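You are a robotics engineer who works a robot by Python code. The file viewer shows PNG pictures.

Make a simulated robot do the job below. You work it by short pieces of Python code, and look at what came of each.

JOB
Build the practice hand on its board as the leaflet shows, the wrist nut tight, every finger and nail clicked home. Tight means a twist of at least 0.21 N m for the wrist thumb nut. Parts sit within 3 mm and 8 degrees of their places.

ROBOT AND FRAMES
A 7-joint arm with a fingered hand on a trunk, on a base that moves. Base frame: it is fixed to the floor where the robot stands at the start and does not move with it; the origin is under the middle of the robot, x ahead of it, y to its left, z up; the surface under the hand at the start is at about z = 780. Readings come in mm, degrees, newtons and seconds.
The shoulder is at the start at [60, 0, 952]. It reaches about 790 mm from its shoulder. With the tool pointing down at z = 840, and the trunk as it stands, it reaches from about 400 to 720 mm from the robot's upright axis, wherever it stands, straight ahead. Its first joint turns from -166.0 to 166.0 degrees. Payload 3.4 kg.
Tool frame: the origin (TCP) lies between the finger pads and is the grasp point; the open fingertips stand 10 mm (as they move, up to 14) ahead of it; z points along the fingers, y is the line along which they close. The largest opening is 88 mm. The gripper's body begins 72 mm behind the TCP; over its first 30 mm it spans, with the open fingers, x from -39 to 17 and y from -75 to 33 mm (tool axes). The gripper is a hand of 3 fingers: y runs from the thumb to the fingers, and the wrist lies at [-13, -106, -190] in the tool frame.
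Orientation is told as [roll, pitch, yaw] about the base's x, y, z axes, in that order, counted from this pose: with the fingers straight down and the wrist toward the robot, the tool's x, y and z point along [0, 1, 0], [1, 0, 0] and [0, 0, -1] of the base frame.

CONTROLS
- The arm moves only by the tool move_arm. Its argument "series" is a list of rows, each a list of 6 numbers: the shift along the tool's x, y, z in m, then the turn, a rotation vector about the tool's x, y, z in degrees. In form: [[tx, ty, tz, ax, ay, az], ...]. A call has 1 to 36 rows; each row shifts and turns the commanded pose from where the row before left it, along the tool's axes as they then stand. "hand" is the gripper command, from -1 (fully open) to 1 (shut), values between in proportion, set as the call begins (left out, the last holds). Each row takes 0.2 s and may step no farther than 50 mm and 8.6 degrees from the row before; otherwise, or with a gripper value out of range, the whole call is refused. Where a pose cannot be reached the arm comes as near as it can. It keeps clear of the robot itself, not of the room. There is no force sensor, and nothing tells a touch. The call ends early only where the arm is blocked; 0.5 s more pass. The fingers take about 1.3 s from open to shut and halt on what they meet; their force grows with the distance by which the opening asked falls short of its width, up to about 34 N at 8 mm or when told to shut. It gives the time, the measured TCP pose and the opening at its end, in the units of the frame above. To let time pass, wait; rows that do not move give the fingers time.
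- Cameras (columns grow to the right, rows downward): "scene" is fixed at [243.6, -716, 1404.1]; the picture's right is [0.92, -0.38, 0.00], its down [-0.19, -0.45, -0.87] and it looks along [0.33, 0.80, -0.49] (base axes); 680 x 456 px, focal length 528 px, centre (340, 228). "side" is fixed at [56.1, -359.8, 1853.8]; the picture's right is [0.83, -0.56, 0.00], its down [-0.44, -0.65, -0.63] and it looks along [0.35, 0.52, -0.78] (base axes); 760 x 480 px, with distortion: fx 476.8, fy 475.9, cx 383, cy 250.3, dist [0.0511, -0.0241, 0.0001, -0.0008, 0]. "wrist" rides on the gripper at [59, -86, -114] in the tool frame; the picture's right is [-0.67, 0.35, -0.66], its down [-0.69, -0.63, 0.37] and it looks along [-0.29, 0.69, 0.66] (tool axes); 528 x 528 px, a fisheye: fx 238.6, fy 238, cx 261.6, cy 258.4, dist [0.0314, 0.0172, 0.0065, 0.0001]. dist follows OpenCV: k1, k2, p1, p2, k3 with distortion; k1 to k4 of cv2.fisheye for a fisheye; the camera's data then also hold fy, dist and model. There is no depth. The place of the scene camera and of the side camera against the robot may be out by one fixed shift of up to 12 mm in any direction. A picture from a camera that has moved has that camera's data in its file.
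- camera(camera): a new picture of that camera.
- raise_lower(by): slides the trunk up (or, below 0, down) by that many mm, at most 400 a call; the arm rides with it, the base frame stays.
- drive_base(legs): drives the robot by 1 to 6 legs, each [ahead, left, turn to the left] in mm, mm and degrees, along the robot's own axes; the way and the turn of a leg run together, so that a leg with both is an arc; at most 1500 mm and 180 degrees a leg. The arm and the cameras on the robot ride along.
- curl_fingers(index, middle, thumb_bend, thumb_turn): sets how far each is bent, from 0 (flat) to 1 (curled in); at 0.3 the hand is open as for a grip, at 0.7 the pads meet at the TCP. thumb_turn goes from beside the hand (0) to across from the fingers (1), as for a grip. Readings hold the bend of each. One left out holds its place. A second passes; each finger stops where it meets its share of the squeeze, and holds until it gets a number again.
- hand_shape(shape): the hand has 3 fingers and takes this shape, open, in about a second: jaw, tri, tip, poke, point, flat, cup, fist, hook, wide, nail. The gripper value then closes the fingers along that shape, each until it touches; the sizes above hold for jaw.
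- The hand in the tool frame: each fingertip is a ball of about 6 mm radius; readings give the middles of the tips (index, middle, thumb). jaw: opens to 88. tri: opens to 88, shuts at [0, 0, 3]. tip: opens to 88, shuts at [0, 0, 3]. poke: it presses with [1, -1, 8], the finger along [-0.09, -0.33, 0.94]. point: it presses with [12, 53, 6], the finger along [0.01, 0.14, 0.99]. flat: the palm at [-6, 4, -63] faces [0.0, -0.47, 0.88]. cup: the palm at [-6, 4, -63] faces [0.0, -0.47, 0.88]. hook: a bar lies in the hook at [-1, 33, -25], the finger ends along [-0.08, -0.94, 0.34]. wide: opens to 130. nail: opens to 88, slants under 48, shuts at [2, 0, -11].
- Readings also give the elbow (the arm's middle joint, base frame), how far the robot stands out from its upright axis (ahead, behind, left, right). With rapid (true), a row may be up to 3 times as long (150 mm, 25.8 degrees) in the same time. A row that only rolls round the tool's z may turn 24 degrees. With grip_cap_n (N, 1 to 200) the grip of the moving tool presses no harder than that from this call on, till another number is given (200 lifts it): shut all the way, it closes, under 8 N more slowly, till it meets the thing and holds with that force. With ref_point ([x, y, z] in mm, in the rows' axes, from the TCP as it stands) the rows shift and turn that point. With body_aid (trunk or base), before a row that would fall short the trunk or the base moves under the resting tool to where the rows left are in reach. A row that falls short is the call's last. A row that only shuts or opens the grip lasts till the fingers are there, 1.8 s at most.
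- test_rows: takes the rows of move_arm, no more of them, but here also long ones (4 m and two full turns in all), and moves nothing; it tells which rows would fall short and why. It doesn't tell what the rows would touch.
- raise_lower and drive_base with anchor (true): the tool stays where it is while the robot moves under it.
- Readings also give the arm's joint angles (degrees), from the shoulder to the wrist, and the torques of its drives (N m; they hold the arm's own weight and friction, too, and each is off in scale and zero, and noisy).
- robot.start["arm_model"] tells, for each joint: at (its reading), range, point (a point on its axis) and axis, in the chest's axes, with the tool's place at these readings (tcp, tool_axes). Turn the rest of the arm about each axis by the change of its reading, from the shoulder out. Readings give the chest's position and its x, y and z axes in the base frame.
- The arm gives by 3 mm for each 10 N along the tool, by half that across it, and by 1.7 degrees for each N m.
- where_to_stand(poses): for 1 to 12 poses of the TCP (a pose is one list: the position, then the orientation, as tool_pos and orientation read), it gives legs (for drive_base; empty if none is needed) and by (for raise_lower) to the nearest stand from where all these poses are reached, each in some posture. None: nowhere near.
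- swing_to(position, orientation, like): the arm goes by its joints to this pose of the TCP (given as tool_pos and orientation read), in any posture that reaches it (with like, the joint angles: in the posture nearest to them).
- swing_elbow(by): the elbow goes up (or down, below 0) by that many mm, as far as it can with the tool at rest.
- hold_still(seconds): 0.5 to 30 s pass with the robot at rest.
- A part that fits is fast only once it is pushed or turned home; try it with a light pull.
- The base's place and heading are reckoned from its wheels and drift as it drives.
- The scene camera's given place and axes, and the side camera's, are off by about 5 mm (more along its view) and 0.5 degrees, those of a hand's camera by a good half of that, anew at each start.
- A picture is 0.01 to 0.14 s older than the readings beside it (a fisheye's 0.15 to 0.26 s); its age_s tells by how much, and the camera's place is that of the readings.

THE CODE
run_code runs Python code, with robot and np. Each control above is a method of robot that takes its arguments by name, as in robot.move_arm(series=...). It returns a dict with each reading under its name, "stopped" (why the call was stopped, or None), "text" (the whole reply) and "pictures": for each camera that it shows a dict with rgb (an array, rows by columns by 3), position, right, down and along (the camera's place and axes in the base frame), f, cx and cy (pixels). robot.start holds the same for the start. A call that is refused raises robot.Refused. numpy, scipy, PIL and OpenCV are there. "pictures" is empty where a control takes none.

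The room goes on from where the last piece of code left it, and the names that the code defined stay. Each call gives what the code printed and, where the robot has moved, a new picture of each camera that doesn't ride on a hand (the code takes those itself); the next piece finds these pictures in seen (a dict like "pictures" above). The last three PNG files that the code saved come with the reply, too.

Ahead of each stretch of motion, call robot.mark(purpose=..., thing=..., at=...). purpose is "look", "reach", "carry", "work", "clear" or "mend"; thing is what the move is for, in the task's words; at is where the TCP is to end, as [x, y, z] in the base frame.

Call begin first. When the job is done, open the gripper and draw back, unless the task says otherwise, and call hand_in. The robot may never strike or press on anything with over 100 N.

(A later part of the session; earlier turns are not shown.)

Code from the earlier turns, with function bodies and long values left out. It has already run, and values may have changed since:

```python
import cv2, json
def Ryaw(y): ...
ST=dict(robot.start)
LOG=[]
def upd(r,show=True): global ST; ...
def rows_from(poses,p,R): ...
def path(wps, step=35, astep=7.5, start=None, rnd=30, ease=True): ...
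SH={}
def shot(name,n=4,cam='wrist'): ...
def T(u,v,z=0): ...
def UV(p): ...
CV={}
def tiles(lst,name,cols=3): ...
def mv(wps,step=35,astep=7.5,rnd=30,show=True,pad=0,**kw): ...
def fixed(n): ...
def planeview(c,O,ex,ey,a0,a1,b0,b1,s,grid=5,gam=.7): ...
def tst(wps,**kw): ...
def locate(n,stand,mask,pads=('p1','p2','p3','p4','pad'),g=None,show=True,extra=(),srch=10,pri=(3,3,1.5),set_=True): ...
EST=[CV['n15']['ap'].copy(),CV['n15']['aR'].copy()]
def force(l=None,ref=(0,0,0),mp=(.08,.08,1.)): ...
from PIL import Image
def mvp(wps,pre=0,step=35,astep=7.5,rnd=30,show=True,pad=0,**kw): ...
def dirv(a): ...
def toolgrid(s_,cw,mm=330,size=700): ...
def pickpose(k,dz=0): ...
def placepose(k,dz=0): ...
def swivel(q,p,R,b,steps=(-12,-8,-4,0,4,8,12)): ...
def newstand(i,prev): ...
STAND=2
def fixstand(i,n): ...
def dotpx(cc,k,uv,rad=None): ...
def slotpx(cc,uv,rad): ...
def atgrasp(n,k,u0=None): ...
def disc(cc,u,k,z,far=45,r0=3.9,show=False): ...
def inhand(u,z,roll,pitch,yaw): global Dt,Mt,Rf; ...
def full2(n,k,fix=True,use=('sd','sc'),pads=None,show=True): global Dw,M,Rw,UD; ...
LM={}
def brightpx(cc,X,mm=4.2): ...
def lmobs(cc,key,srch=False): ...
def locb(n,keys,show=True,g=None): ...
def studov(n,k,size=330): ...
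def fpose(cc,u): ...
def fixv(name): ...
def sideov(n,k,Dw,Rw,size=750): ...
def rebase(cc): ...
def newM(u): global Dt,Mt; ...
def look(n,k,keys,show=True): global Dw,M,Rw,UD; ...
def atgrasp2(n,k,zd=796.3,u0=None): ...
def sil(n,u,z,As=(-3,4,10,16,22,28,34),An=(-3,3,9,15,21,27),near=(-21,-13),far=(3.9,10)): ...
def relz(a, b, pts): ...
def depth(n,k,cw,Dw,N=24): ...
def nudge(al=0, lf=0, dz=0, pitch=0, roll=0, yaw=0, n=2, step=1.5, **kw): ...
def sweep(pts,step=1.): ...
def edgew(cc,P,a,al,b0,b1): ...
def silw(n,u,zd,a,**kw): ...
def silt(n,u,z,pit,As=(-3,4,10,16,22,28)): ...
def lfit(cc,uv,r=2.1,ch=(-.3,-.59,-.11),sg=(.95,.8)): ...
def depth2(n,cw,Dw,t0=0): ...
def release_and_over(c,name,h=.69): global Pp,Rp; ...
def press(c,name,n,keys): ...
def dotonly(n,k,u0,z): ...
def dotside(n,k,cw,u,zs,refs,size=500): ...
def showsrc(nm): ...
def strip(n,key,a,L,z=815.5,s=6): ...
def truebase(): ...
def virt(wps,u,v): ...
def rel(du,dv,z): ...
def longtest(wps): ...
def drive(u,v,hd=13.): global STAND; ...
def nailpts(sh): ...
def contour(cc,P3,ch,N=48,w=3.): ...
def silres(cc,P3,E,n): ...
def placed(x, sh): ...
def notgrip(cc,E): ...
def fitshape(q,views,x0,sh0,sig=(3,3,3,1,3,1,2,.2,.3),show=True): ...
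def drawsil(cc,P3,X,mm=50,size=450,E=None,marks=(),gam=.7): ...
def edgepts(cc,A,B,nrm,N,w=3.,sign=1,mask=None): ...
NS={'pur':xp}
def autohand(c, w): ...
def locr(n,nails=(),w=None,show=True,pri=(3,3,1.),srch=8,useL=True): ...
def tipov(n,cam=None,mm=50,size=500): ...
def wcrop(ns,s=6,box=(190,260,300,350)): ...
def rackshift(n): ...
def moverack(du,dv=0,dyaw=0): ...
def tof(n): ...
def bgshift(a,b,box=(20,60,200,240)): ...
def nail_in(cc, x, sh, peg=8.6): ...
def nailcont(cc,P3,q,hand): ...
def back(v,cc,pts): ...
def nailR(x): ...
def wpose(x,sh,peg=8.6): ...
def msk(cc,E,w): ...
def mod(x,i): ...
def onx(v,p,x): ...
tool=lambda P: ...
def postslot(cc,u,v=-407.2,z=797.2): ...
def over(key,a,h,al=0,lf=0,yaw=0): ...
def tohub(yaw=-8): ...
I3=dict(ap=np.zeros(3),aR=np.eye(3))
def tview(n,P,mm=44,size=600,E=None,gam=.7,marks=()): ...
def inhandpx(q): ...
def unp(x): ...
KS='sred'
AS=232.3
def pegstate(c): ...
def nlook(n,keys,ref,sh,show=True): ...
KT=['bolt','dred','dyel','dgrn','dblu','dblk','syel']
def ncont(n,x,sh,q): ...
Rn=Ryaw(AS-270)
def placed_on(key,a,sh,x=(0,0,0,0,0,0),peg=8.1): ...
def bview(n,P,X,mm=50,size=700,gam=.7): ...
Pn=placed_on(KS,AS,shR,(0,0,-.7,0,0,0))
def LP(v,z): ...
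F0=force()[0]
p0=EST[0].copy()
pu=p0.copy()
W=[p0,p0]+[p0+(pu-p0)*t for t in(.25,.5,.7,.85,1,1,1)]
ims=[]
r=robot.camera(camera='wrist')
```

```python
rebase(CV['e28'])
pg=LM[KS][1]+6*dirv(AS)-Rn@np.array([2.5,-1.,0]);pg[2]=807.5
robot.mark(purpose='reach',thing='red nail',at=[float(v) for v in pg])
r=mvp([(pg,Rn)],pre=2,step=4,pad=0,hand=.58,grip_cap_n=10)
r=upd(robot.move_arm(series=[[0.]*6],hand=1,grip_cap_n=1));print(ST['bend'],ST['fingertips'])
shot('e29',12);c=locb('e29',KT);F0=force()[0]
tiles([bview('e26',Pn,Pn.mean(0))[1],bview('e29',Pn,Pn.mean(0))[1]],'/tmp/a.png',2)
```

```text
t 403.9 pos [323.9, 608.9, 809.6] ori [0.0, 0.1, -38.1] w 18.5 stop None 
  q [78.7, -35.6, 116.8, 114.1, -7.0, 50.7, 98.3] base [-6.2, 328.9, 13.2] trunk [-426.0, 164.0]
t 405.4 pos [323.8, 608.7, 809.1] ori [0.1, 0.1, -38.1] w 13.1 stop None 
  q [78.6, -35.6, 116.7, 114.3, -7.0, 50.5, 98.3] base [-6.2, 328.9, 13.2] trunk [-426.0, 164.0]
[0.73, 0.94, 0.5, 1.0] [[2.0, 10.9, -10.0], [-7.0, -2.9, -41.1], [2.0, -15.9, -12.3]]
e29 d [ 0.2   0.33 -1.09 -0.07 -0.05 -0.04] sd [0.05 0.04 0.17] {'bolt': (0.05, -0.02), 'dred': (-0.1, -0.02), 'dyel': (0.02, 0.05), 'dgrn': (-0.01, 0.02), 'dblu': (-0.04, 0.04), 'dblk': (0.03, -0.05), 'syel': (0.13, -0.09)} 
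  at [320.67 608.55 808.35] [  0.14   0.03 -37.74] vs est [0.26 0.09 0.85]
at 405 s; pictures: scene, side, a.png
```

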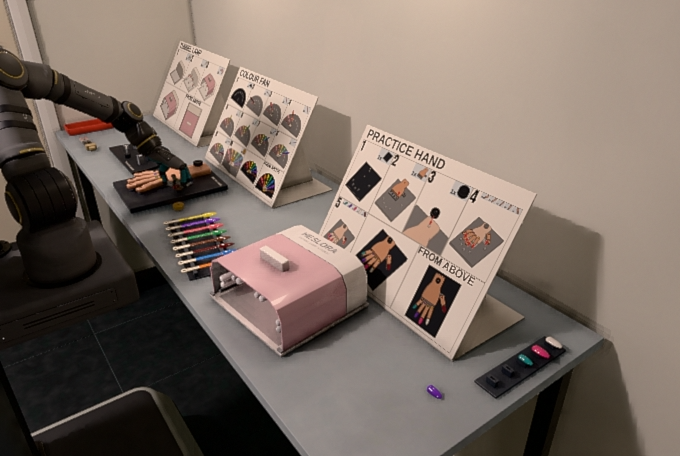

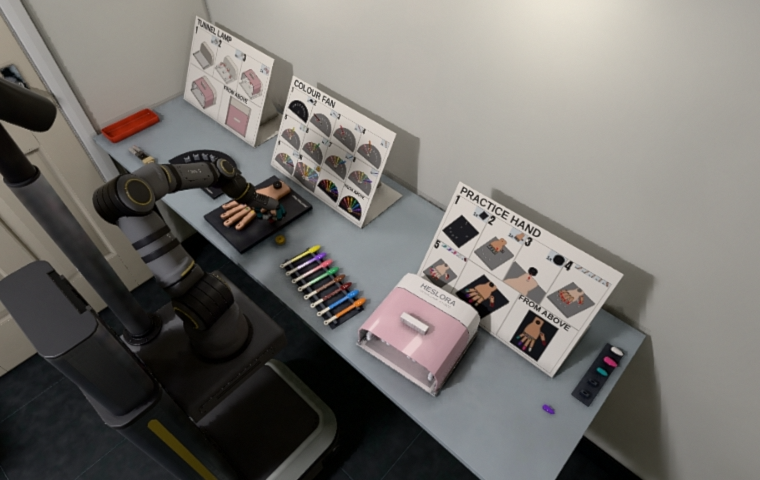

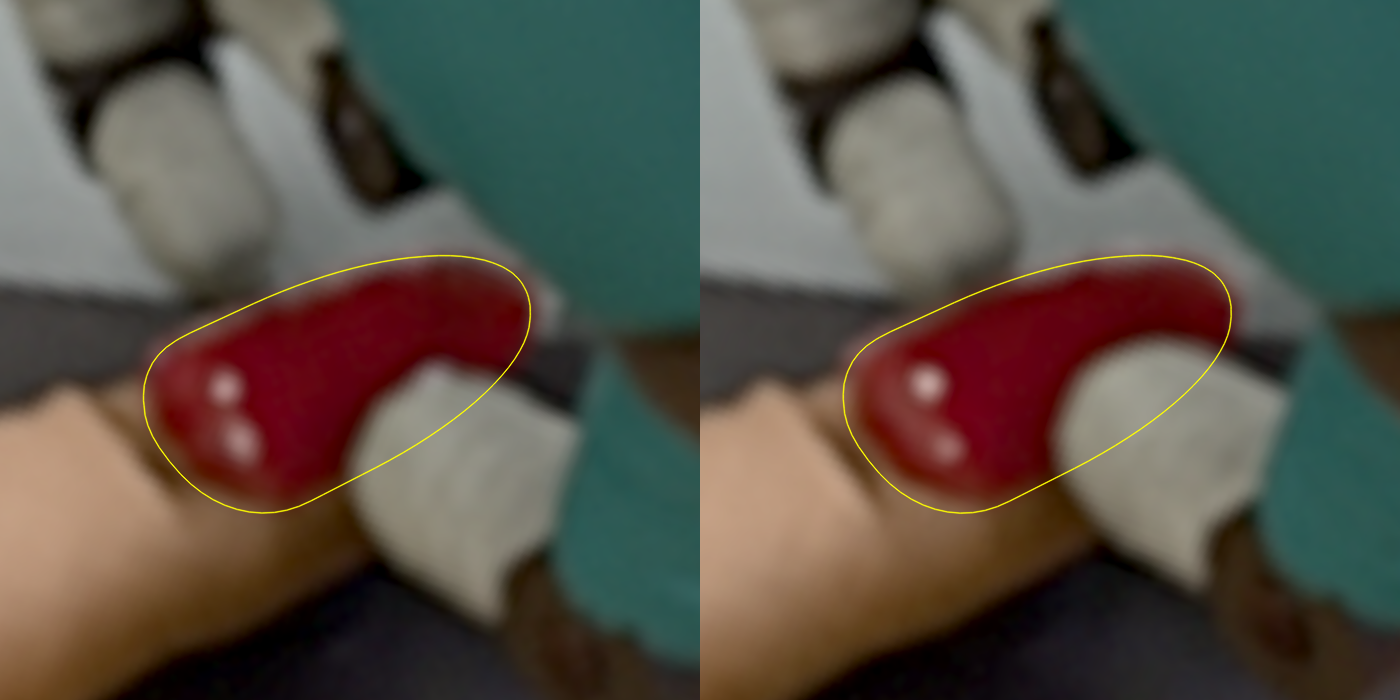

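```python
for l in LOG[166:180]: print(l['time_s'],l['width'],l['tool_pos'][2],l['fingertips'])
rebase(CV['e29']);p0=EST[0].copy()
pu=p0.copy();pu[2]=814.3
robot.mark(purpose='work',thing='red nail',at=[float(v) for v in pu])
W=[p0+(pu-p0)*t for t in(.15,.3,.45,.6,.75,.9,1,1,1)]
r=upd(robot.move_arm(series=rows_from([(w,Rn) for w in W],EST[0],EST[1])));EST[0]=pu.copy();EST[1]=Rn.copy()
shot('e30',12);c=locb('e30',KT);print(force()[0]-F0,ST['fingertips'])
ims=[]
for n in ['e29','e30','e24']:
    ims.append(planeview(CV[n],LM[KS][1],dirv(AS),dirv(AS+90),-16,24,-14,20,12,grid=4,gam=.8));cv2.putText(ims[-1],n,(200,400),0,.8,(255,255,255),2)
tiles(ims,'/tmp/b.png',3)
```

```text
334.5 23.1 821.4 [[1.6, 17.7, -10.1], [-8.2, -3.0, -38.9], [1.1, -17.9, -12.4]]
336.3 25.4 801.1 [[2.8, 19.1, -10.5], [-8.2, -3.0, -38.9], [0.6, -18.6, -11.7]]
337.5 26.6 790.5 [[1.1, 19.0, -10.8], [-8.2, -3.0, -38.9], [0.6, -18.6, -11.7]]
338.4 26.1 791.9 [[0.9, 20.1, -10.0], [-8.2, -3.0, -38.9], [0.6, -18.6, -11.7]]
340.6 18.6 789.4 [[2.3, 15.7, -11.8], [-8.2, -3.0, -38.9], [2.0, -15.7, -12.6]]
341.1 18.6 788.8 [[2.3, 15.7, -11.8], [-8.2, -3.0, -38.9], [2.0, -15.7, -12.6]]
342.4 13.7 788.8 [[3.1, 12.2, -10.0], [-6.5, -3.1, -45.0], [1.1, -14.3, -12.3]]
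343.9 10.9 791.8 [[2.0, 9.9, -10.8], [-7.7, -2.2, -48.2], [1.9, -12.4, -11.5]]
345.2 10.7 796.3 [[3.1, 10.5, -10.7], [-7.7, -2.2, -48.2], [2.3, -11.4, -12.3]]
346.5 10.7 830.1 [[3.1, 10.5, -10.7], [-7.7, -2.2, -48.2], [2.3, -11.4, -12.3]]
349.2 9.9 966.1 [[3.1, 10.5, -10.7], [-7.7, -2.2, -48.2], [4.0, -12.0, -11.9]]
352.2 9.9 966.9 [[3.1, 10.5, -10.7], [-7.7, -2.2, -48.2], [4.0, -12.0, -11.9]]
354.9 9.8 843.5 [[3.1, 10.5, -10.7], [-7.7, -2.2, -48.2], [4.0, -12.0, -11.9]]
356.2 8.2 822.4 [[2.9, 10.1, -9.7], [-7.7, -2.2, -48.2], [3.7, -11.3, -12.7]]
t 407.6 pos [323.3, 606.6, 813.4] ori [0.1, 0.0, -37.6] w 8.4 stop None 
  q [77.9, -34.9, 115.9, 114.4, -7.6, 50.9, 97.9] base [-6.2, 328.9, 13.2] trunk [-426.0, 164.0]
e30 d [ 0.93  1.71 -0.71 -0.1  -0.07 -0.06] sd [0.06 0.04 0.19] {'bolt': (0.1, 0.02), 'dred': (-0.16, -0.07), 'dyel': (0.09, 0.08), 'dgrn': (-0.02, 0.01), 'dblu': (-0.06, -0.0), 'dblk': (0.01, 0.01), 'syel': (0.06, -0.14)} 
  at [320.81 607.74 813.15] [  0.09  -0.1  -37.28] vs est [ 0.14 -0.81 -1.15]
[-0.86  1.16  1.24 -0.02  0.03  0.01] [[3.1, 7.7, -10.2], [-7.0, -2.9, -41.1], [1.9, -13.9, -11.8]]
at 408 s; pictures: scene, side, b.png
```

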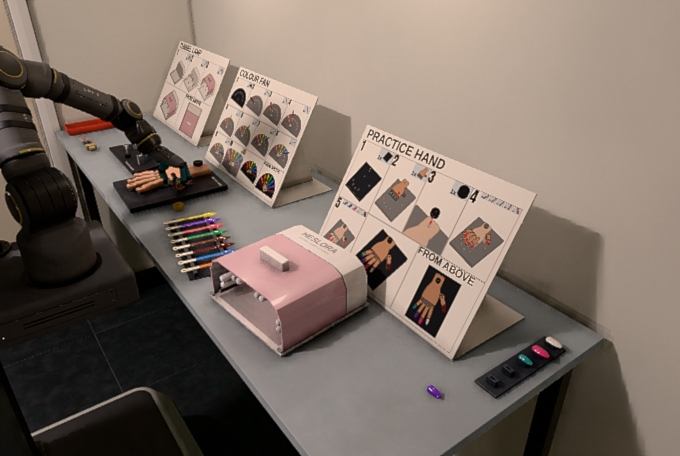

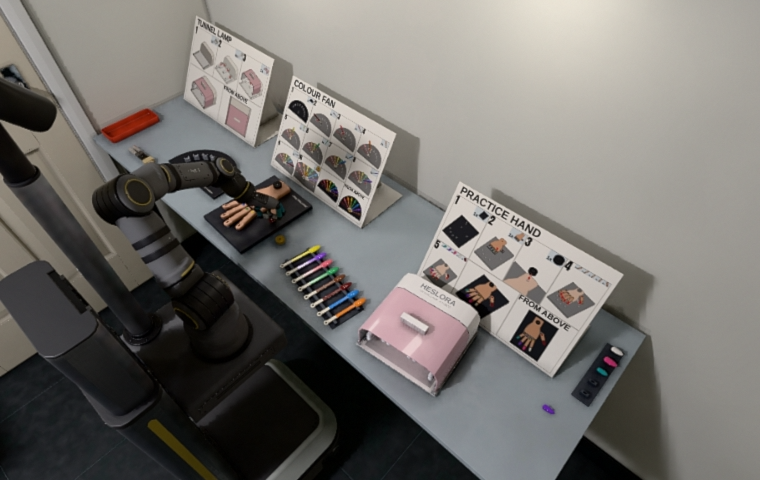

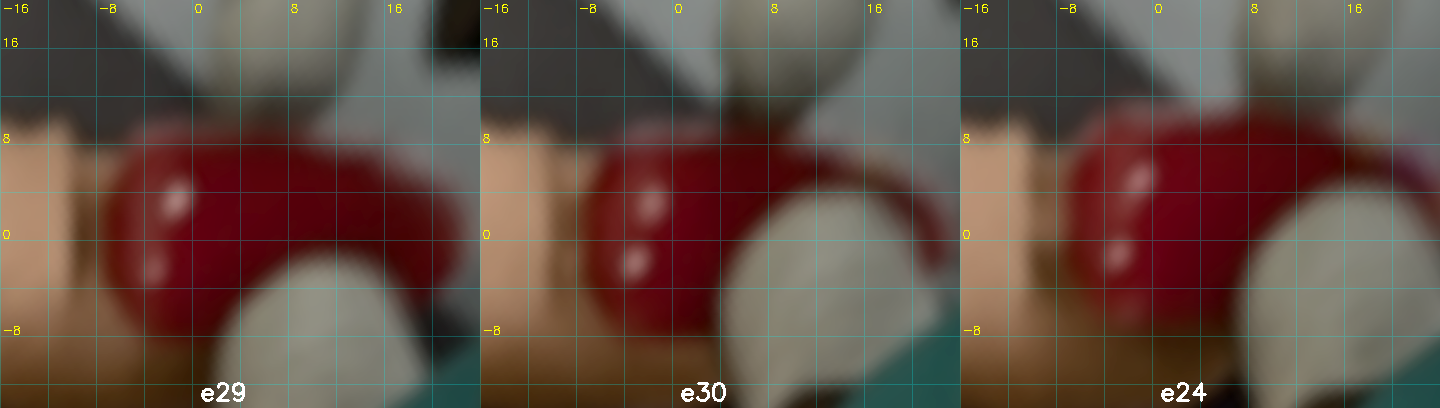

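```python
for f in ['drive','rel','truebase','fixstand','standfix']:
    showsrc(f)
print(truebase(),SFIX if 'SFIX' in globals() else None)
```

```text
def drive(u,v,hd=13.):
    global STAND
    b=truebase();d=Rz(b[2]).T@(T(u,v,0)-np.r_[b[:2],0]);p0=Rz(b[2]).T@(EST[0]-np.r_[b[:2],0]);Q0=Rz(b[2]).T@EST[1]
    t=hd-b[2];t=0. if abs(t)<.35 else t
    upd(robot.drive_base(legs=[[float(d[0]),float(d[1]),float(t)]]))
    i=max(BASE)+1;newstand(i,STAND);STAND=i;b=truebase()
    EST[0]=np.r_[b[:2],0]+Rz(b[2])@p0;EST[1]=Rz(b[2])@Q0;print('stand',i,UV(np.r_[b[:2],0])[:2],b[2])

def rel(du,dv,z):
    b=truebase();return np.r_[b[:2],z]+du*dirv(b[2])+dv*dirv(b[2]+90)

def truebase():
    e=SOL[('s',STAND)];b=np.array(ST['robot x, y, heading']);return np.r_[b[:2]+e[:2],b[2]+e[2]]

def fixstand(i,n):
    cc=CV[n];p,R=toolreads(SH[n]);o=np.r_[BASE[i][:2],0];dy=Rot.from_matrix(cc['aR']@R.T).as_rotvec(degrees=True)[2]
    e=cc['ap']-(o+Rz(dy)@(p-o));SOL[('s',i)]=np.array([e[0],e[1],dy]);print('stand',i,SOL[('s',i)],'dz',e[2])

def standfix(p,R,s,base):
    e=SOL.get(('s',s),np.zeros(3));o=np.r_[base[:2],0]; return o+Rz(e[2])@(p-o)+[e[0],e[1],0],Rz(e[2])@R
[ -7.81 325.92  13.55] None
at 408 s; pictures: none, as the robot has not moved
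```

```python
rebase(CV['e30']);P0=EST[0].copy()
trav=rel(470,0,965)
robot.mark(purpose='clear',thing='red nail',at=[float(v) for v in trav])
rows=path([(P0+[0,0,12],EST[1])],7,7.5,start=tuple(EST),rnd=0,ease=False)+path([(P0+[0,0,50],EST[1]),(P0+[25,-25,100],-30),(trav,-15)],40,7.5,start=(P0+[0,0,12],EST[1]),rnd=25)
print(len(rows),robot.test_rows(series=rows)['text'][:60])
upd(robot.move_arm(series=rows,hand=.67,grip_cap_n=30));EST[0]=trav.copy();EST[1]=Ryaw(-15)
shot('scC0',16,'scene');shot('sdC0',16,'side')
uT=NS['tea'][0];vT=NS['tea'][1]-12.3
robot.mark(purpose='reach',thing='teal nail',at=[float(v) for v in T(uT,vT,789)])
drive(55,-250)
wp=[(T(565,-350,950),3),(T(615,-412,862),13.2)]
t_=tst(wp,step=40,rnd=40)
```

```text
11 every row is in reach
fingertips at the last pose, as now be
t 410.4 pos [449.7, 436.2, 965.1] ori [-0.1, 0.1, -15.2] w 14.7 stop None 
  q [42.0, -9.4, 45.4, 113.8, -18.9, 42.9, 43.9] base [-6.2, 328.9, 13.2] trunk [-426.0, 164.0]
t 413.8 pos [567.0, -128.9, 965.1] ori [-0.1, 0.1, -15.9] w 14.7 stop None 
  q [42.1, -9.4, 45.5, 113.8, -19.0, 42.9, 44.0] base [112.3, -234.0, 12.9] trunk [-426.0, 164.0]
stand 5 [  54.55 -255.81] 13.25251418723903
7 every row is in reach
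fingertips at the last pose, as now bent (base frame): [[702.0, -260.0, 872.0], [687.0, -272.0, 902.0], [674.0, -266.0, 873.0]]
at 414 s; pictures: scene, side
```

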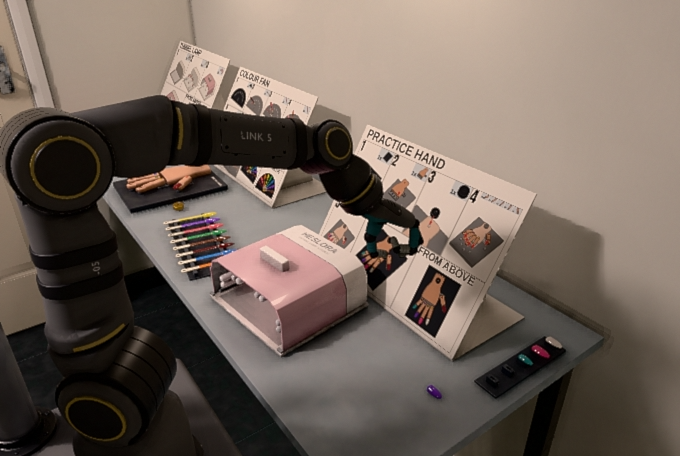

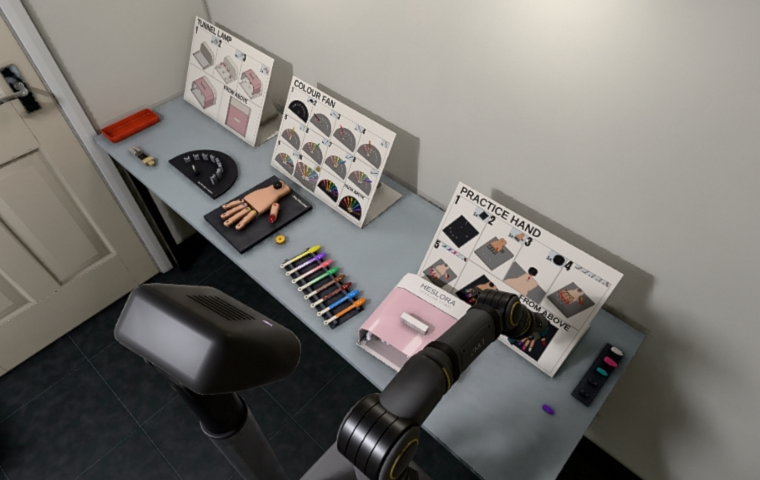

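```python
shot('h0',20)
mv(wp,step=40,rnd=40,pad=1)
shot('h1',20);shot('sch1',20,'scene');rackshift('sch1')
c0=locate('h1',STAND,autohand(SH['h1'],14.7),pads=(),pri=(10,10,2),srch=14,set_=False)
Image.fromarray(np.hstack([cv2.resize(SH[n]['rgb'],None,fx=1.7,fy=1.7,interpolation=cv2.INTER_CUBIC) for n in('h0','h1')])).save('/tmp/a.png')
ims=[drawsil(c0,placed(NS[q][:4],NS[q][4:]),T(NS[q][0],-410,798),60,500) for q in('tea','pin','whi')];tiles(ims,'/tmp/b.png',3)
```

```text
t 415.7 pos [688.7, -266.3, 862.0] ori [0.0, 0.3, 12.8] w 14.7 stop None 
  q [49.1, 28.0, 31.9, 94.7, 0.0, 26.9, -24.6] base [112.2, -233.8, 12.9] trunk [-426.0, 164.0]
sch1 near 590.5813455348691 right [  -2.36 -427.77]
h1 n 16 [] med 0.26 d [ 0.89  1.46  0.93  0.05 -0.07 -0.02] sd [0.49 0.13 0.37] 
  at [ 688.24 -264.27  863.38] [-0.04  0.23 13.08] vs est [-3.67 -1.17  1.38]
at 416 s; pictures: scene, side, a.png, b.png
```

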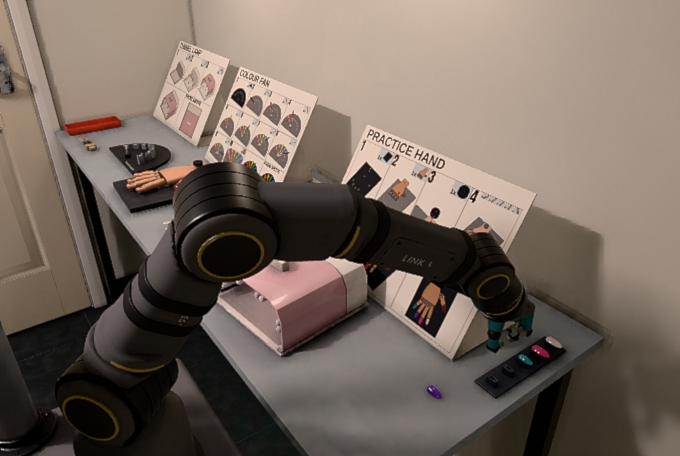

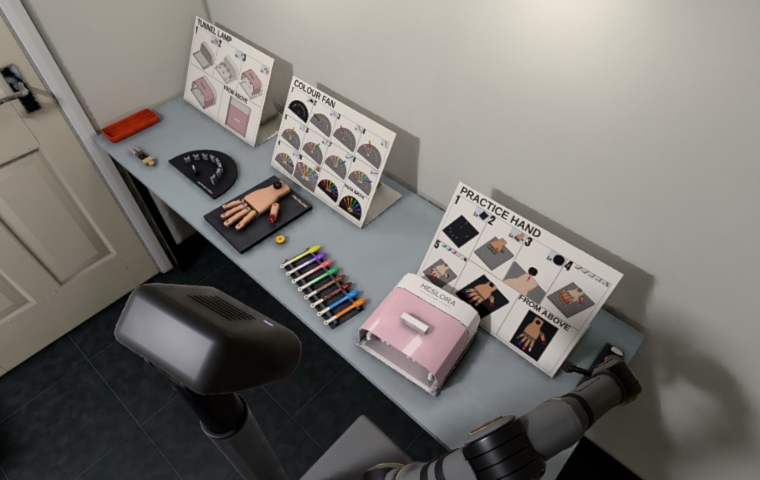

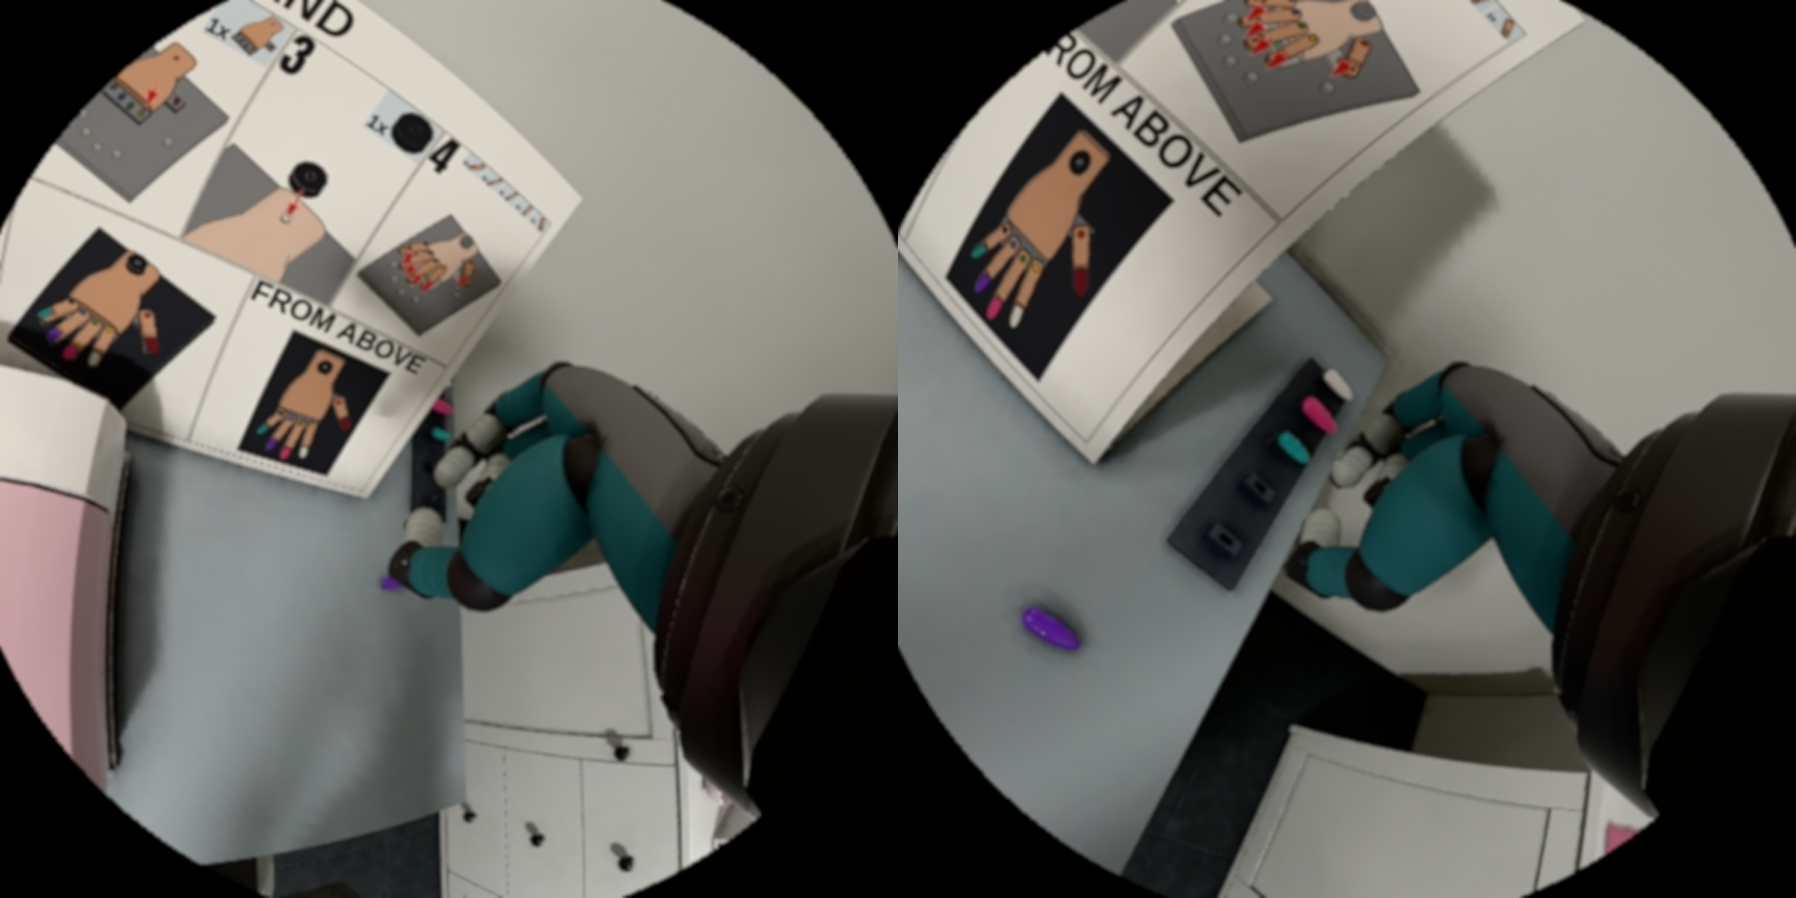

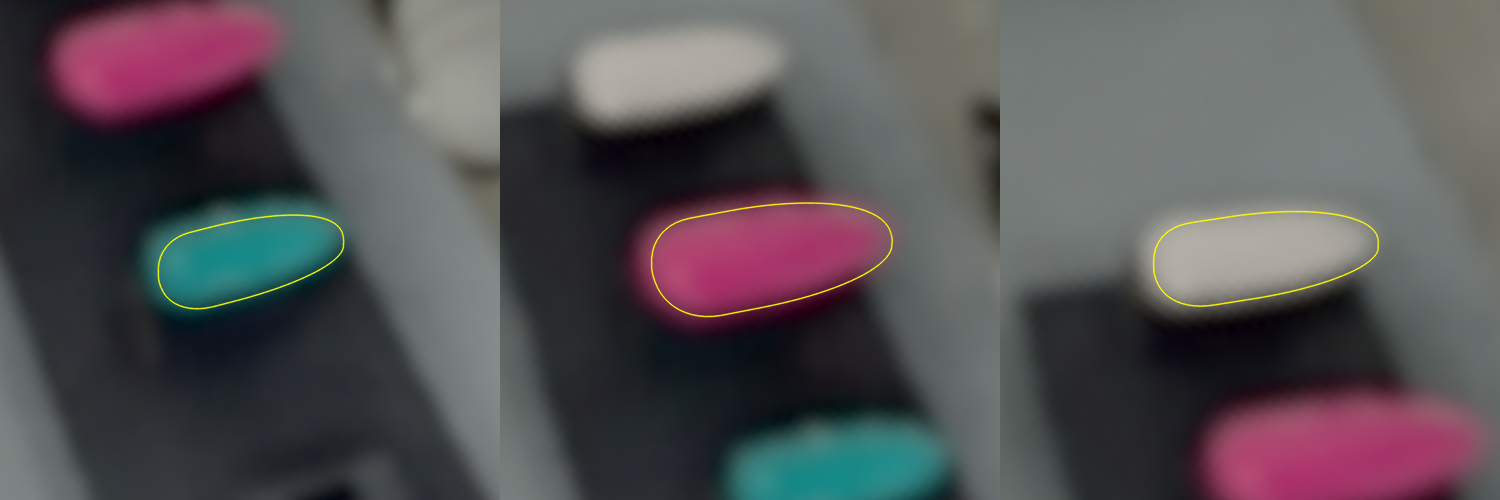

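```python
c=locr('h1',['tea','pin','whi'],w=14.7);fixstand(STAND,'h1');rebase(c);print(ST['fingertips'])
wp=[(T(uT-20,vT,822),13.2),(T(uT,vT,810),13.2),(T(uT,vT,799.5),13.2)]
tst(wp,step=30,rnd=10);mv(wp,step=30,rnd=10,pad=2)
shot('h2',16);shot('sch2',20,'scene');rackshift('sch2');c=locr('h2',['tea','pin','whi'],w=14.7);F0=force()[0]
print(ST['fingertips'],postslot(c,642.9),postslot(c,605.7))
PR=placed(NS['tea'][:4],NS['tea'][4:]);X=T(uT,vT,800)
tiles([drawsil(c,PR,X,60,700,gam=.55),drawsil(fixed('sch2'),PR,X,60,700,gam=.55)],'/tmp/a.png',2)
```

```text
h1 d [ 0.33  1.16  1.82 -0.24  0.09 -0.2 ] sd [0.11 0.11 0.16] {'L': (32, 0.8), 'left': (40, 0.4), 'near': (12, 0.8), 'tea': (23, 1.0), 'pin': (23, 0.3), 'whi': (32, 0.4)} 
  at uv [ 610.55 -412.48  864.27] [-0.3   0.45 12.91]
stand 5 [-1.17  0.14  0.16] dz 1.8223463585622994
[[1.7, 14.0, -9.5], [-6.7, -2.9, -40.3], [1.9, -15.1, -10.5]]
5 every row is in reach
fingertips at the last pose, as now bent (base frame): [[769.0, -243.0, 808.0], [755.0, -256.0, 838.0], [742.0, -249.0, 809.0]]
t 417.6 pos [756.5, -248.7, 796.5] ori [0.2, -0.3, 12.8] w 14.7 stop None 
  q [36.3, 46.5, 24.1, 76.8, -6.0, 24.6, -19.8] base [112.2, -233.8, 12.9] trunk [-426.0, 164.0]
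sch2 near 590.5640087357025 right [ -11.42 -427.77]
h2 d [ 1.4  -1.01 -0.78 -0.05 -0.33  0.16] sd [0.08 0.07 0.18] {'left': (40, 0.2), 'near': (12, 1.0), 'tea': (8, 0.9), 'whi': (11, 0.4)} 
  at uv [ 682.2  -411.52  796.31] [ 0.1  -0.61 13.11]
[[1.7, 14.0, -9.5], [-6.7, -2.9, -40.3], [1.9, -15.1, -10.5]] [ 642.31 -406.    797.2 ] [ 605.84 -405.92  797.2 ]
at 418 s; pictures: scene, side, a.png
```

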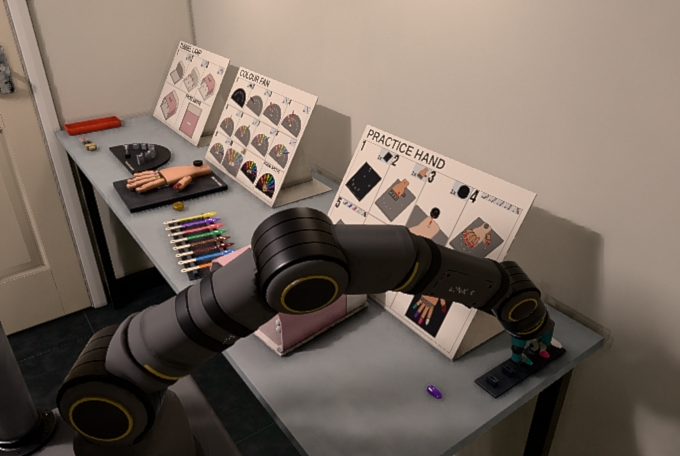

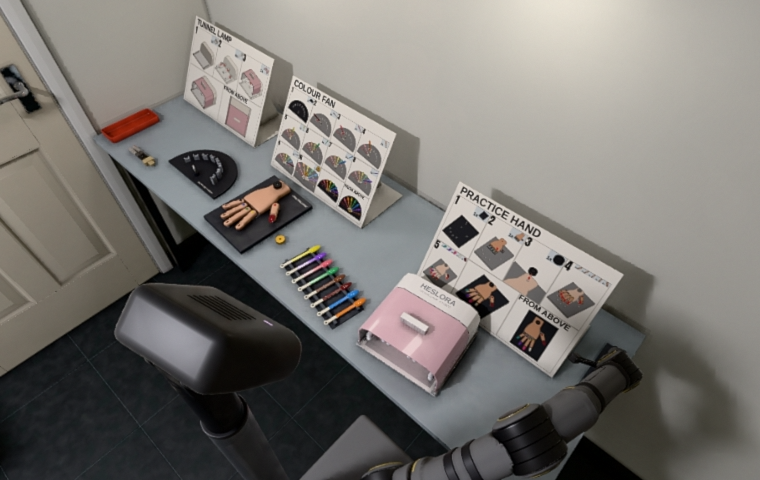

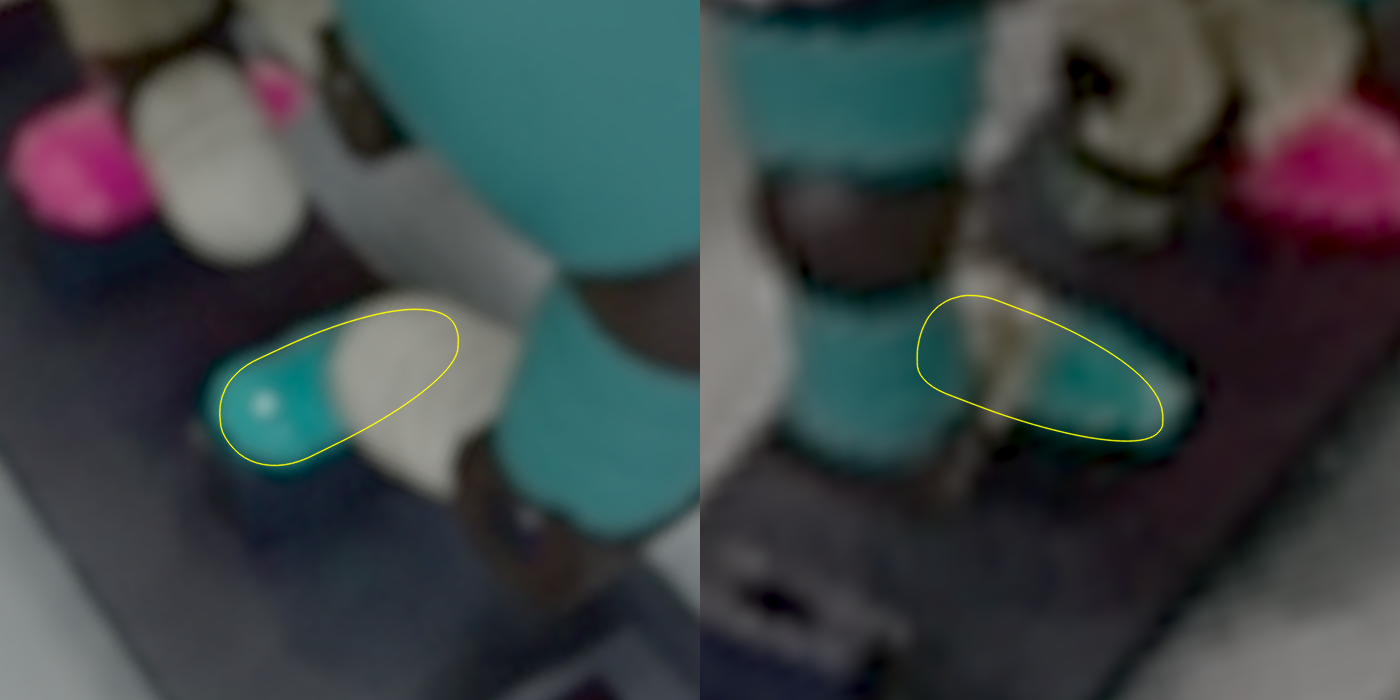

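```python
rebase(c);uT=679.0;vT=-409.9
robot.mark(purpose='reach',thing='teal nail',at=[float(v) for v in T(uT,vT,789)])
mv([(T(uT,vT,794.5),13.0),(T(uT,vT,789.0),13.0)],step=3,rnd=1.5,pad=2)
shot('h3',16);shot('sch3',20,'scene');rackshift('sch3');c=locr('h3',['tea','pin','whi'],w=14.7)
print(ST['fingertips'],(force()[0]-F0)[:3],postslot(c,642.9),postslot(c,605.7))
tiles([drawsil(c,PR,X,60,700,gam=.55),drawsil(fixed('sch3'),PR,X,60,700,gam=.55)],'/tmp/a.png',2)
```

```text
t 419.8 pos [752.8, -247.3, 790.2] ori [0.0, 0.3, 12.8] w 14.7 stop None 
  q [35.7, 46.4, 23.5, 77.9, -6.3, 24.0, -19.3] base [112.2, -233.8, 12.9] trunk [-426.0, 164.0]
sch3 near 590.5605011169723 right [ -17.09 -427.54]
h3 d [ 1.97 -1.1  -1.19 -0.04  0.08  0.08] sd [0.06 0.09 0.3 ] {'left': (40, 0.3), 'near': (12, 1.0), 'whi': (8, 0.3)} 
  at uv [ 678.92 -408.99  789.49] [-0.02  0.39 13.05]
[[1.7, 14.0, -9.5], [-6.7, -2.9, -40.3], [1.9, -15.1, -10.5]] [-0.19  0.    0.22] [ 642.41 -406.5   797.2 ] [ 605.93 -406.12  797.2 ]
at 420 s; pictures: scene, side, a.png
```

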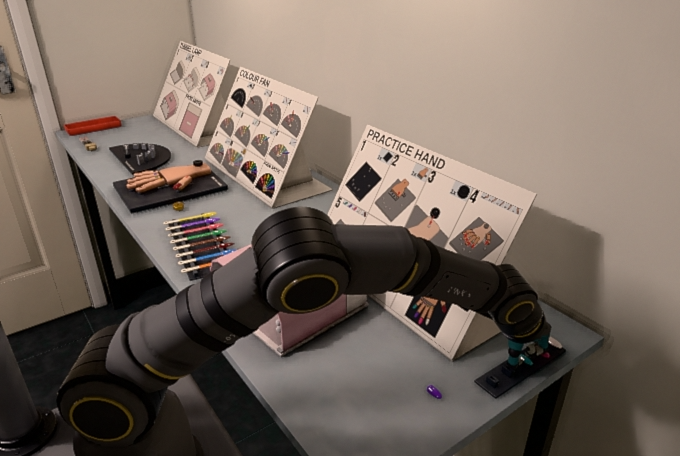

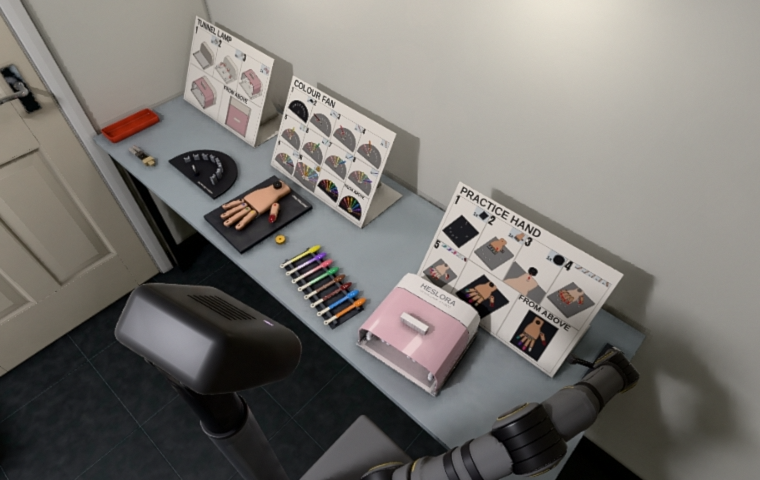

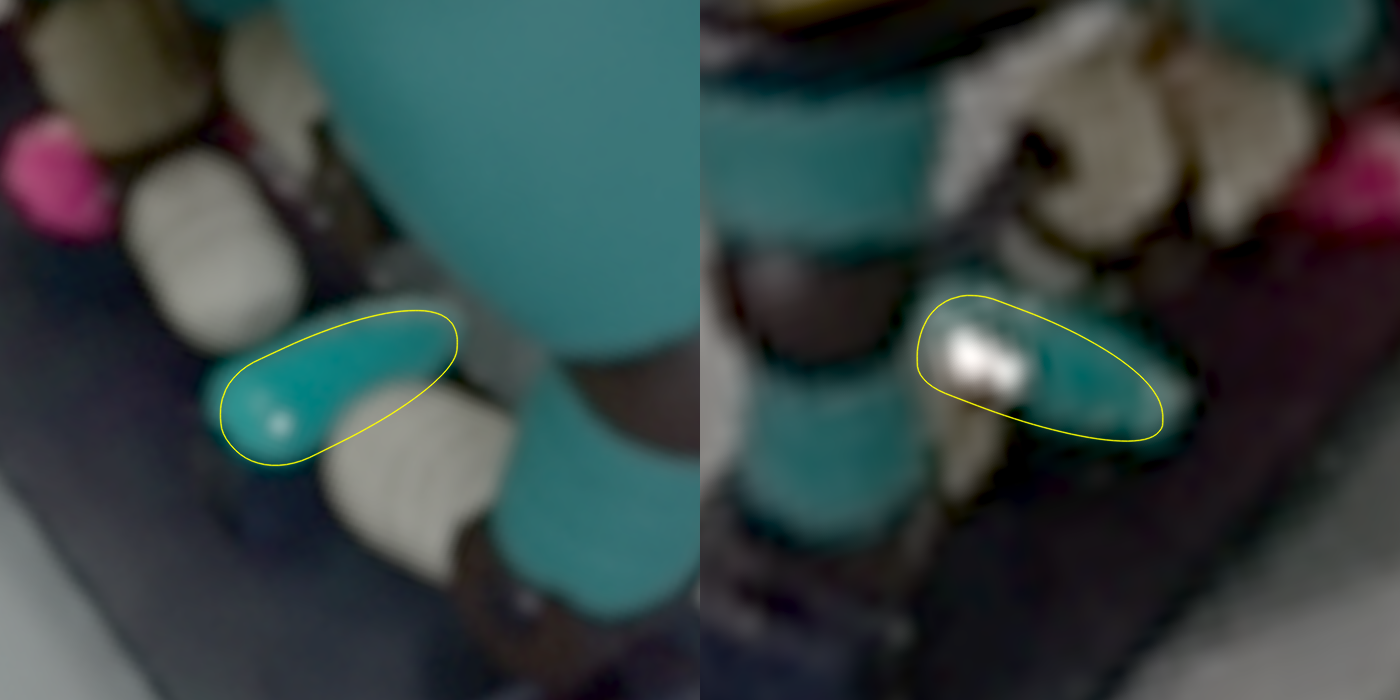

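```python
rebase(c)
PG=np.array([2.3,.9,-5.7])
hubw=[(T(650,-410,880),13),(T(560,-345,955),-5),(T(515,-275,965),-35)]
P_,R_=over('sblk',167.6,16)
for vv in (470,500,530):
    v_=virt([(P_+[35,-45,70],-80),(P_,R_),(P_+[0,0,-16],R_)],70,vv)
    print(vv);r_=longtest(hubw+v_)
print(UV(P_))
```

```text
470
every row is in reach

500
every row is in reach

530
every row is in reach

[388.11 666.3  825.9 ]
at 420 s; pictures: scene, side
```

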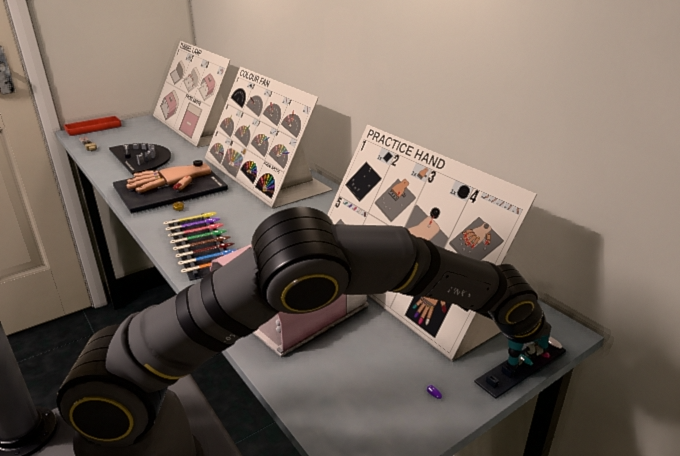

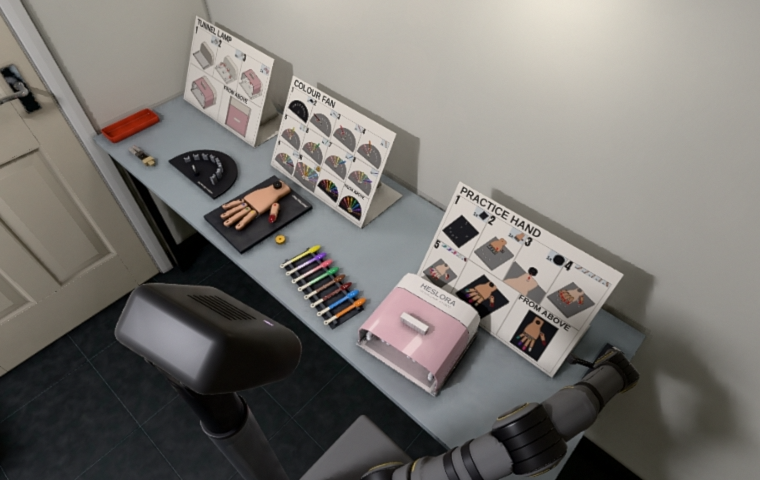

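```python
robot.mark(purpose='carry',thing='teal nail',at=[float(v) for v in over('sblk',167.6,0)[0]])
upd(robot.move_arm(series=[[0.]*6],hand=1,grip_cap_n=4.5));print(ST['fingertips'])
shot('h4',8)
mv([(EST[0]+[0,0,6.0],EST[1])],step=1.6,pad=2)
shot('h5',16);shot('sch5',20,'scene');rackshift('sch5');c=locr('h5',['pin','whi'],w=10)
print(ST['fingertips'],(force()[0]-F0)[:3],postslot(c,642.9),postslot(c,605.7))
c4=locr('h4',['pin','whi'],w=12)
tiles([drawsil(c4,PR,X,50,600,gam=.55),drawsil(c,PR,X,50,600,gam=.55),drawsil(fixed('sch5'),PR,X,50,600,gam=.55)],'/tmp/a.png',3)
```

```text
t 421.1 pos [752.8, -247.2, 790.6] ori [0.0, 0.3, 12.8] w 5.6 stop None 
  q [35.7, 46.3, 23.5, 77.9, -6.3, 24.0, -19.2] base [112.2, -233.8, 12.9] trunk [-426.0, 164.0]
[[2.6, 7.2, -10.9], [-7.2, -2.6, -44.7], [1.7, -10.3, -12.7]]
t 422.6 pos [752.2, -245.6, 795.3] ori [0.0, 0.3, 12.8] w 5.0 stop None 
  q [35.8, 45.7, 23.5, 77.8, -6.2, 24.6, -19.1] base [112.2, -233.8, 12.9] trunk [-426.0, 164.0]
sch5 near 588.2771084021493 right [ -13.28 -427.48]
h5 d [ 3.63 -1.33 -0.65 -0.04  0.04  0.02] sd [0.08 0.1  0.3 ] {'left': (40, 0.2), 'near': (12, 0.7), 'whi': (8, 0.4)} 
  at uv [ 680.5  -408.44  795.1 ] [ 0.02  0.39 13.01]
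[[3.8, 7.2, -10.0], [-7.5, -3.2, -47.2], [1.7, -10.3, -12.7]] [-0.51  0.07  0.5 ] [ 642.85 -406.17  797.2 ] [ 605.91 -406.05  797.2 ]
h4 d [ 3.47 -0.48 -1.02 -0.03  0.03  0.04] sd [0.06 0.09 0.29] {'left': (40, 0.2), 'near': (12, 0.8), 'whi': (8, 0.3)} 
  at uv [ 680.55 -408.61  790.01] [-0.02  0.33 13.01]
at 423 s; pictures: scene, side, a.png
```

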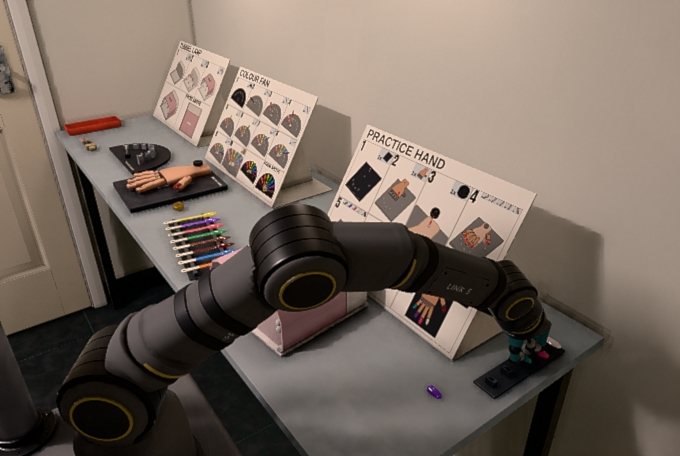

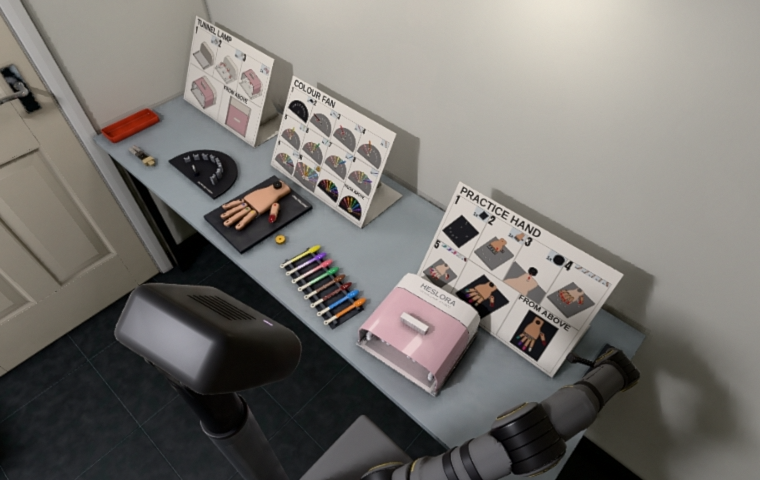

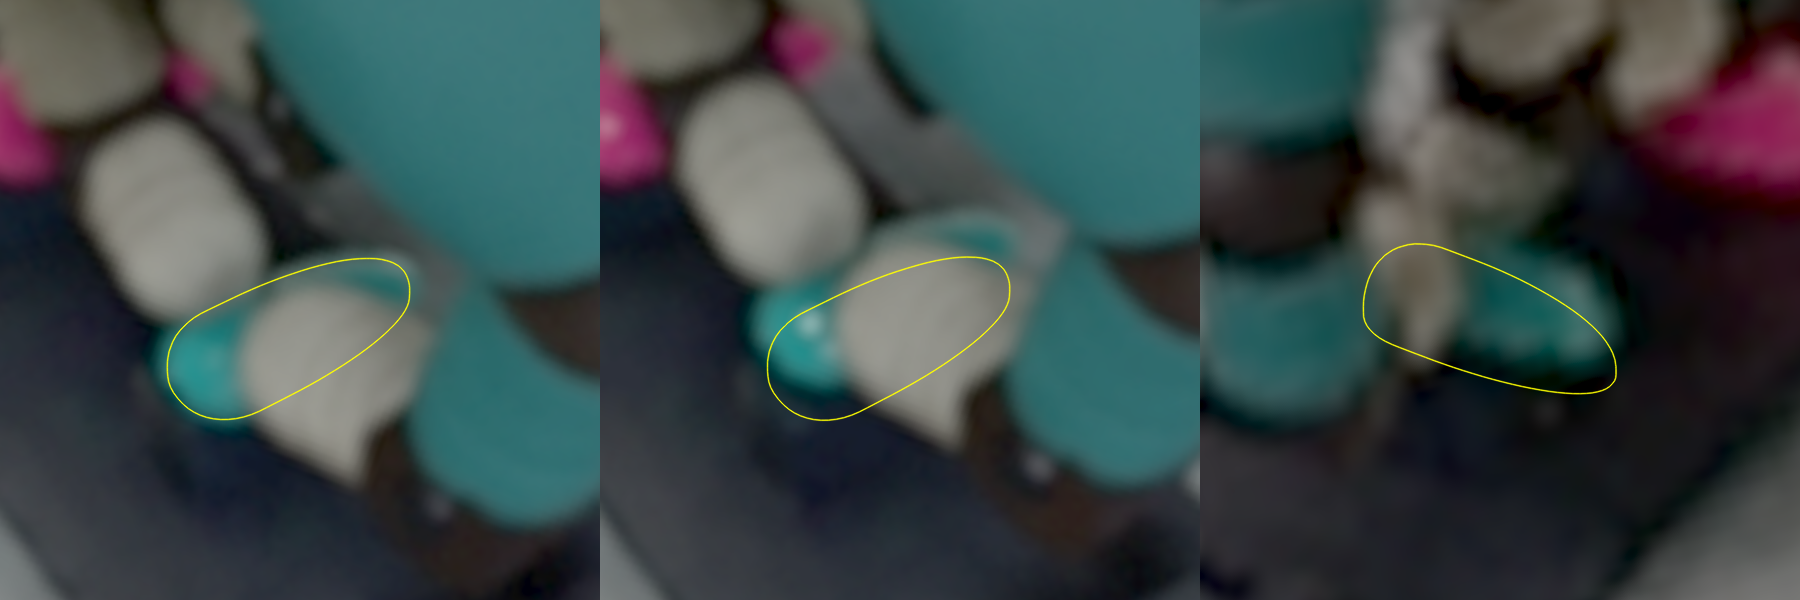

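```python
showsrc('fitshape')
shT=NS['tea'][4:].copy();shT[0]+=.9;shT[1]+=.45
Pn=nail_in(I3,[2.4,-.3,-7.1+1.2,0,0,0],shT,peg=8.6)
tiles([tview(m,Pn,mm=36) for m in ['h4','h5']],'/tmp/a.png',2)
P3=placed(NS['tea'][:4]+[.3,.6,.2,0],shT)
tiles([drawsil(CV[n],P3,X,40,550,gam=.8) for n in('h1','h2','h3')],'/tmp/b.png',3)
```

```text
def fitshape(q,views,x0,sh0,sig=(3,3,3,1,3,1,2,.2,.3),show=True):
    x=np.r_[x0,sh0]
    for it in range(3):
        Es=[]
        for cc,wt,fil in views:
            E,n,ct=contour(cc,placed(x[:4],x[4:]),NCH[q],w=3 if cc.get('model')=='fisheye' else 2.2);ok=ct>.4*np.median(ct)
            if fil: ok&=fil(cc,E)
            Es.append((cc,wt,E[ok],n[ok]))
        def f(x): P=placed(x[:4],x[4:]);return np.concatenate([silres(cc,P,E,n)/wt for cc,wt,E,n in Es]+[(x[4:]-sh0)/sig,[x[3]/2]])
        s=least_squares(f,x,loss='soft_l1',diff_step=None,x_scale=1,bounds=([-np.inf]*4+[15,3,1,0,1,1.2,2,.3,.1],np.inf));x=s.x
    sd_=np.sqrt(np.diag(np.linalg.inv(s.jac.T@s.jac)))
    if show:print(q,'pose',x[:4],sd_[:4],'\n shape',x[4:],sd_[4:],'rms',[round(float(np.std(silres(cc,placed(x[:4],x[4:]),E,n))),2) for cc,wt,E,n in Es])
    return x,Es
at 423 s; pictures: a.png, b.png
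```

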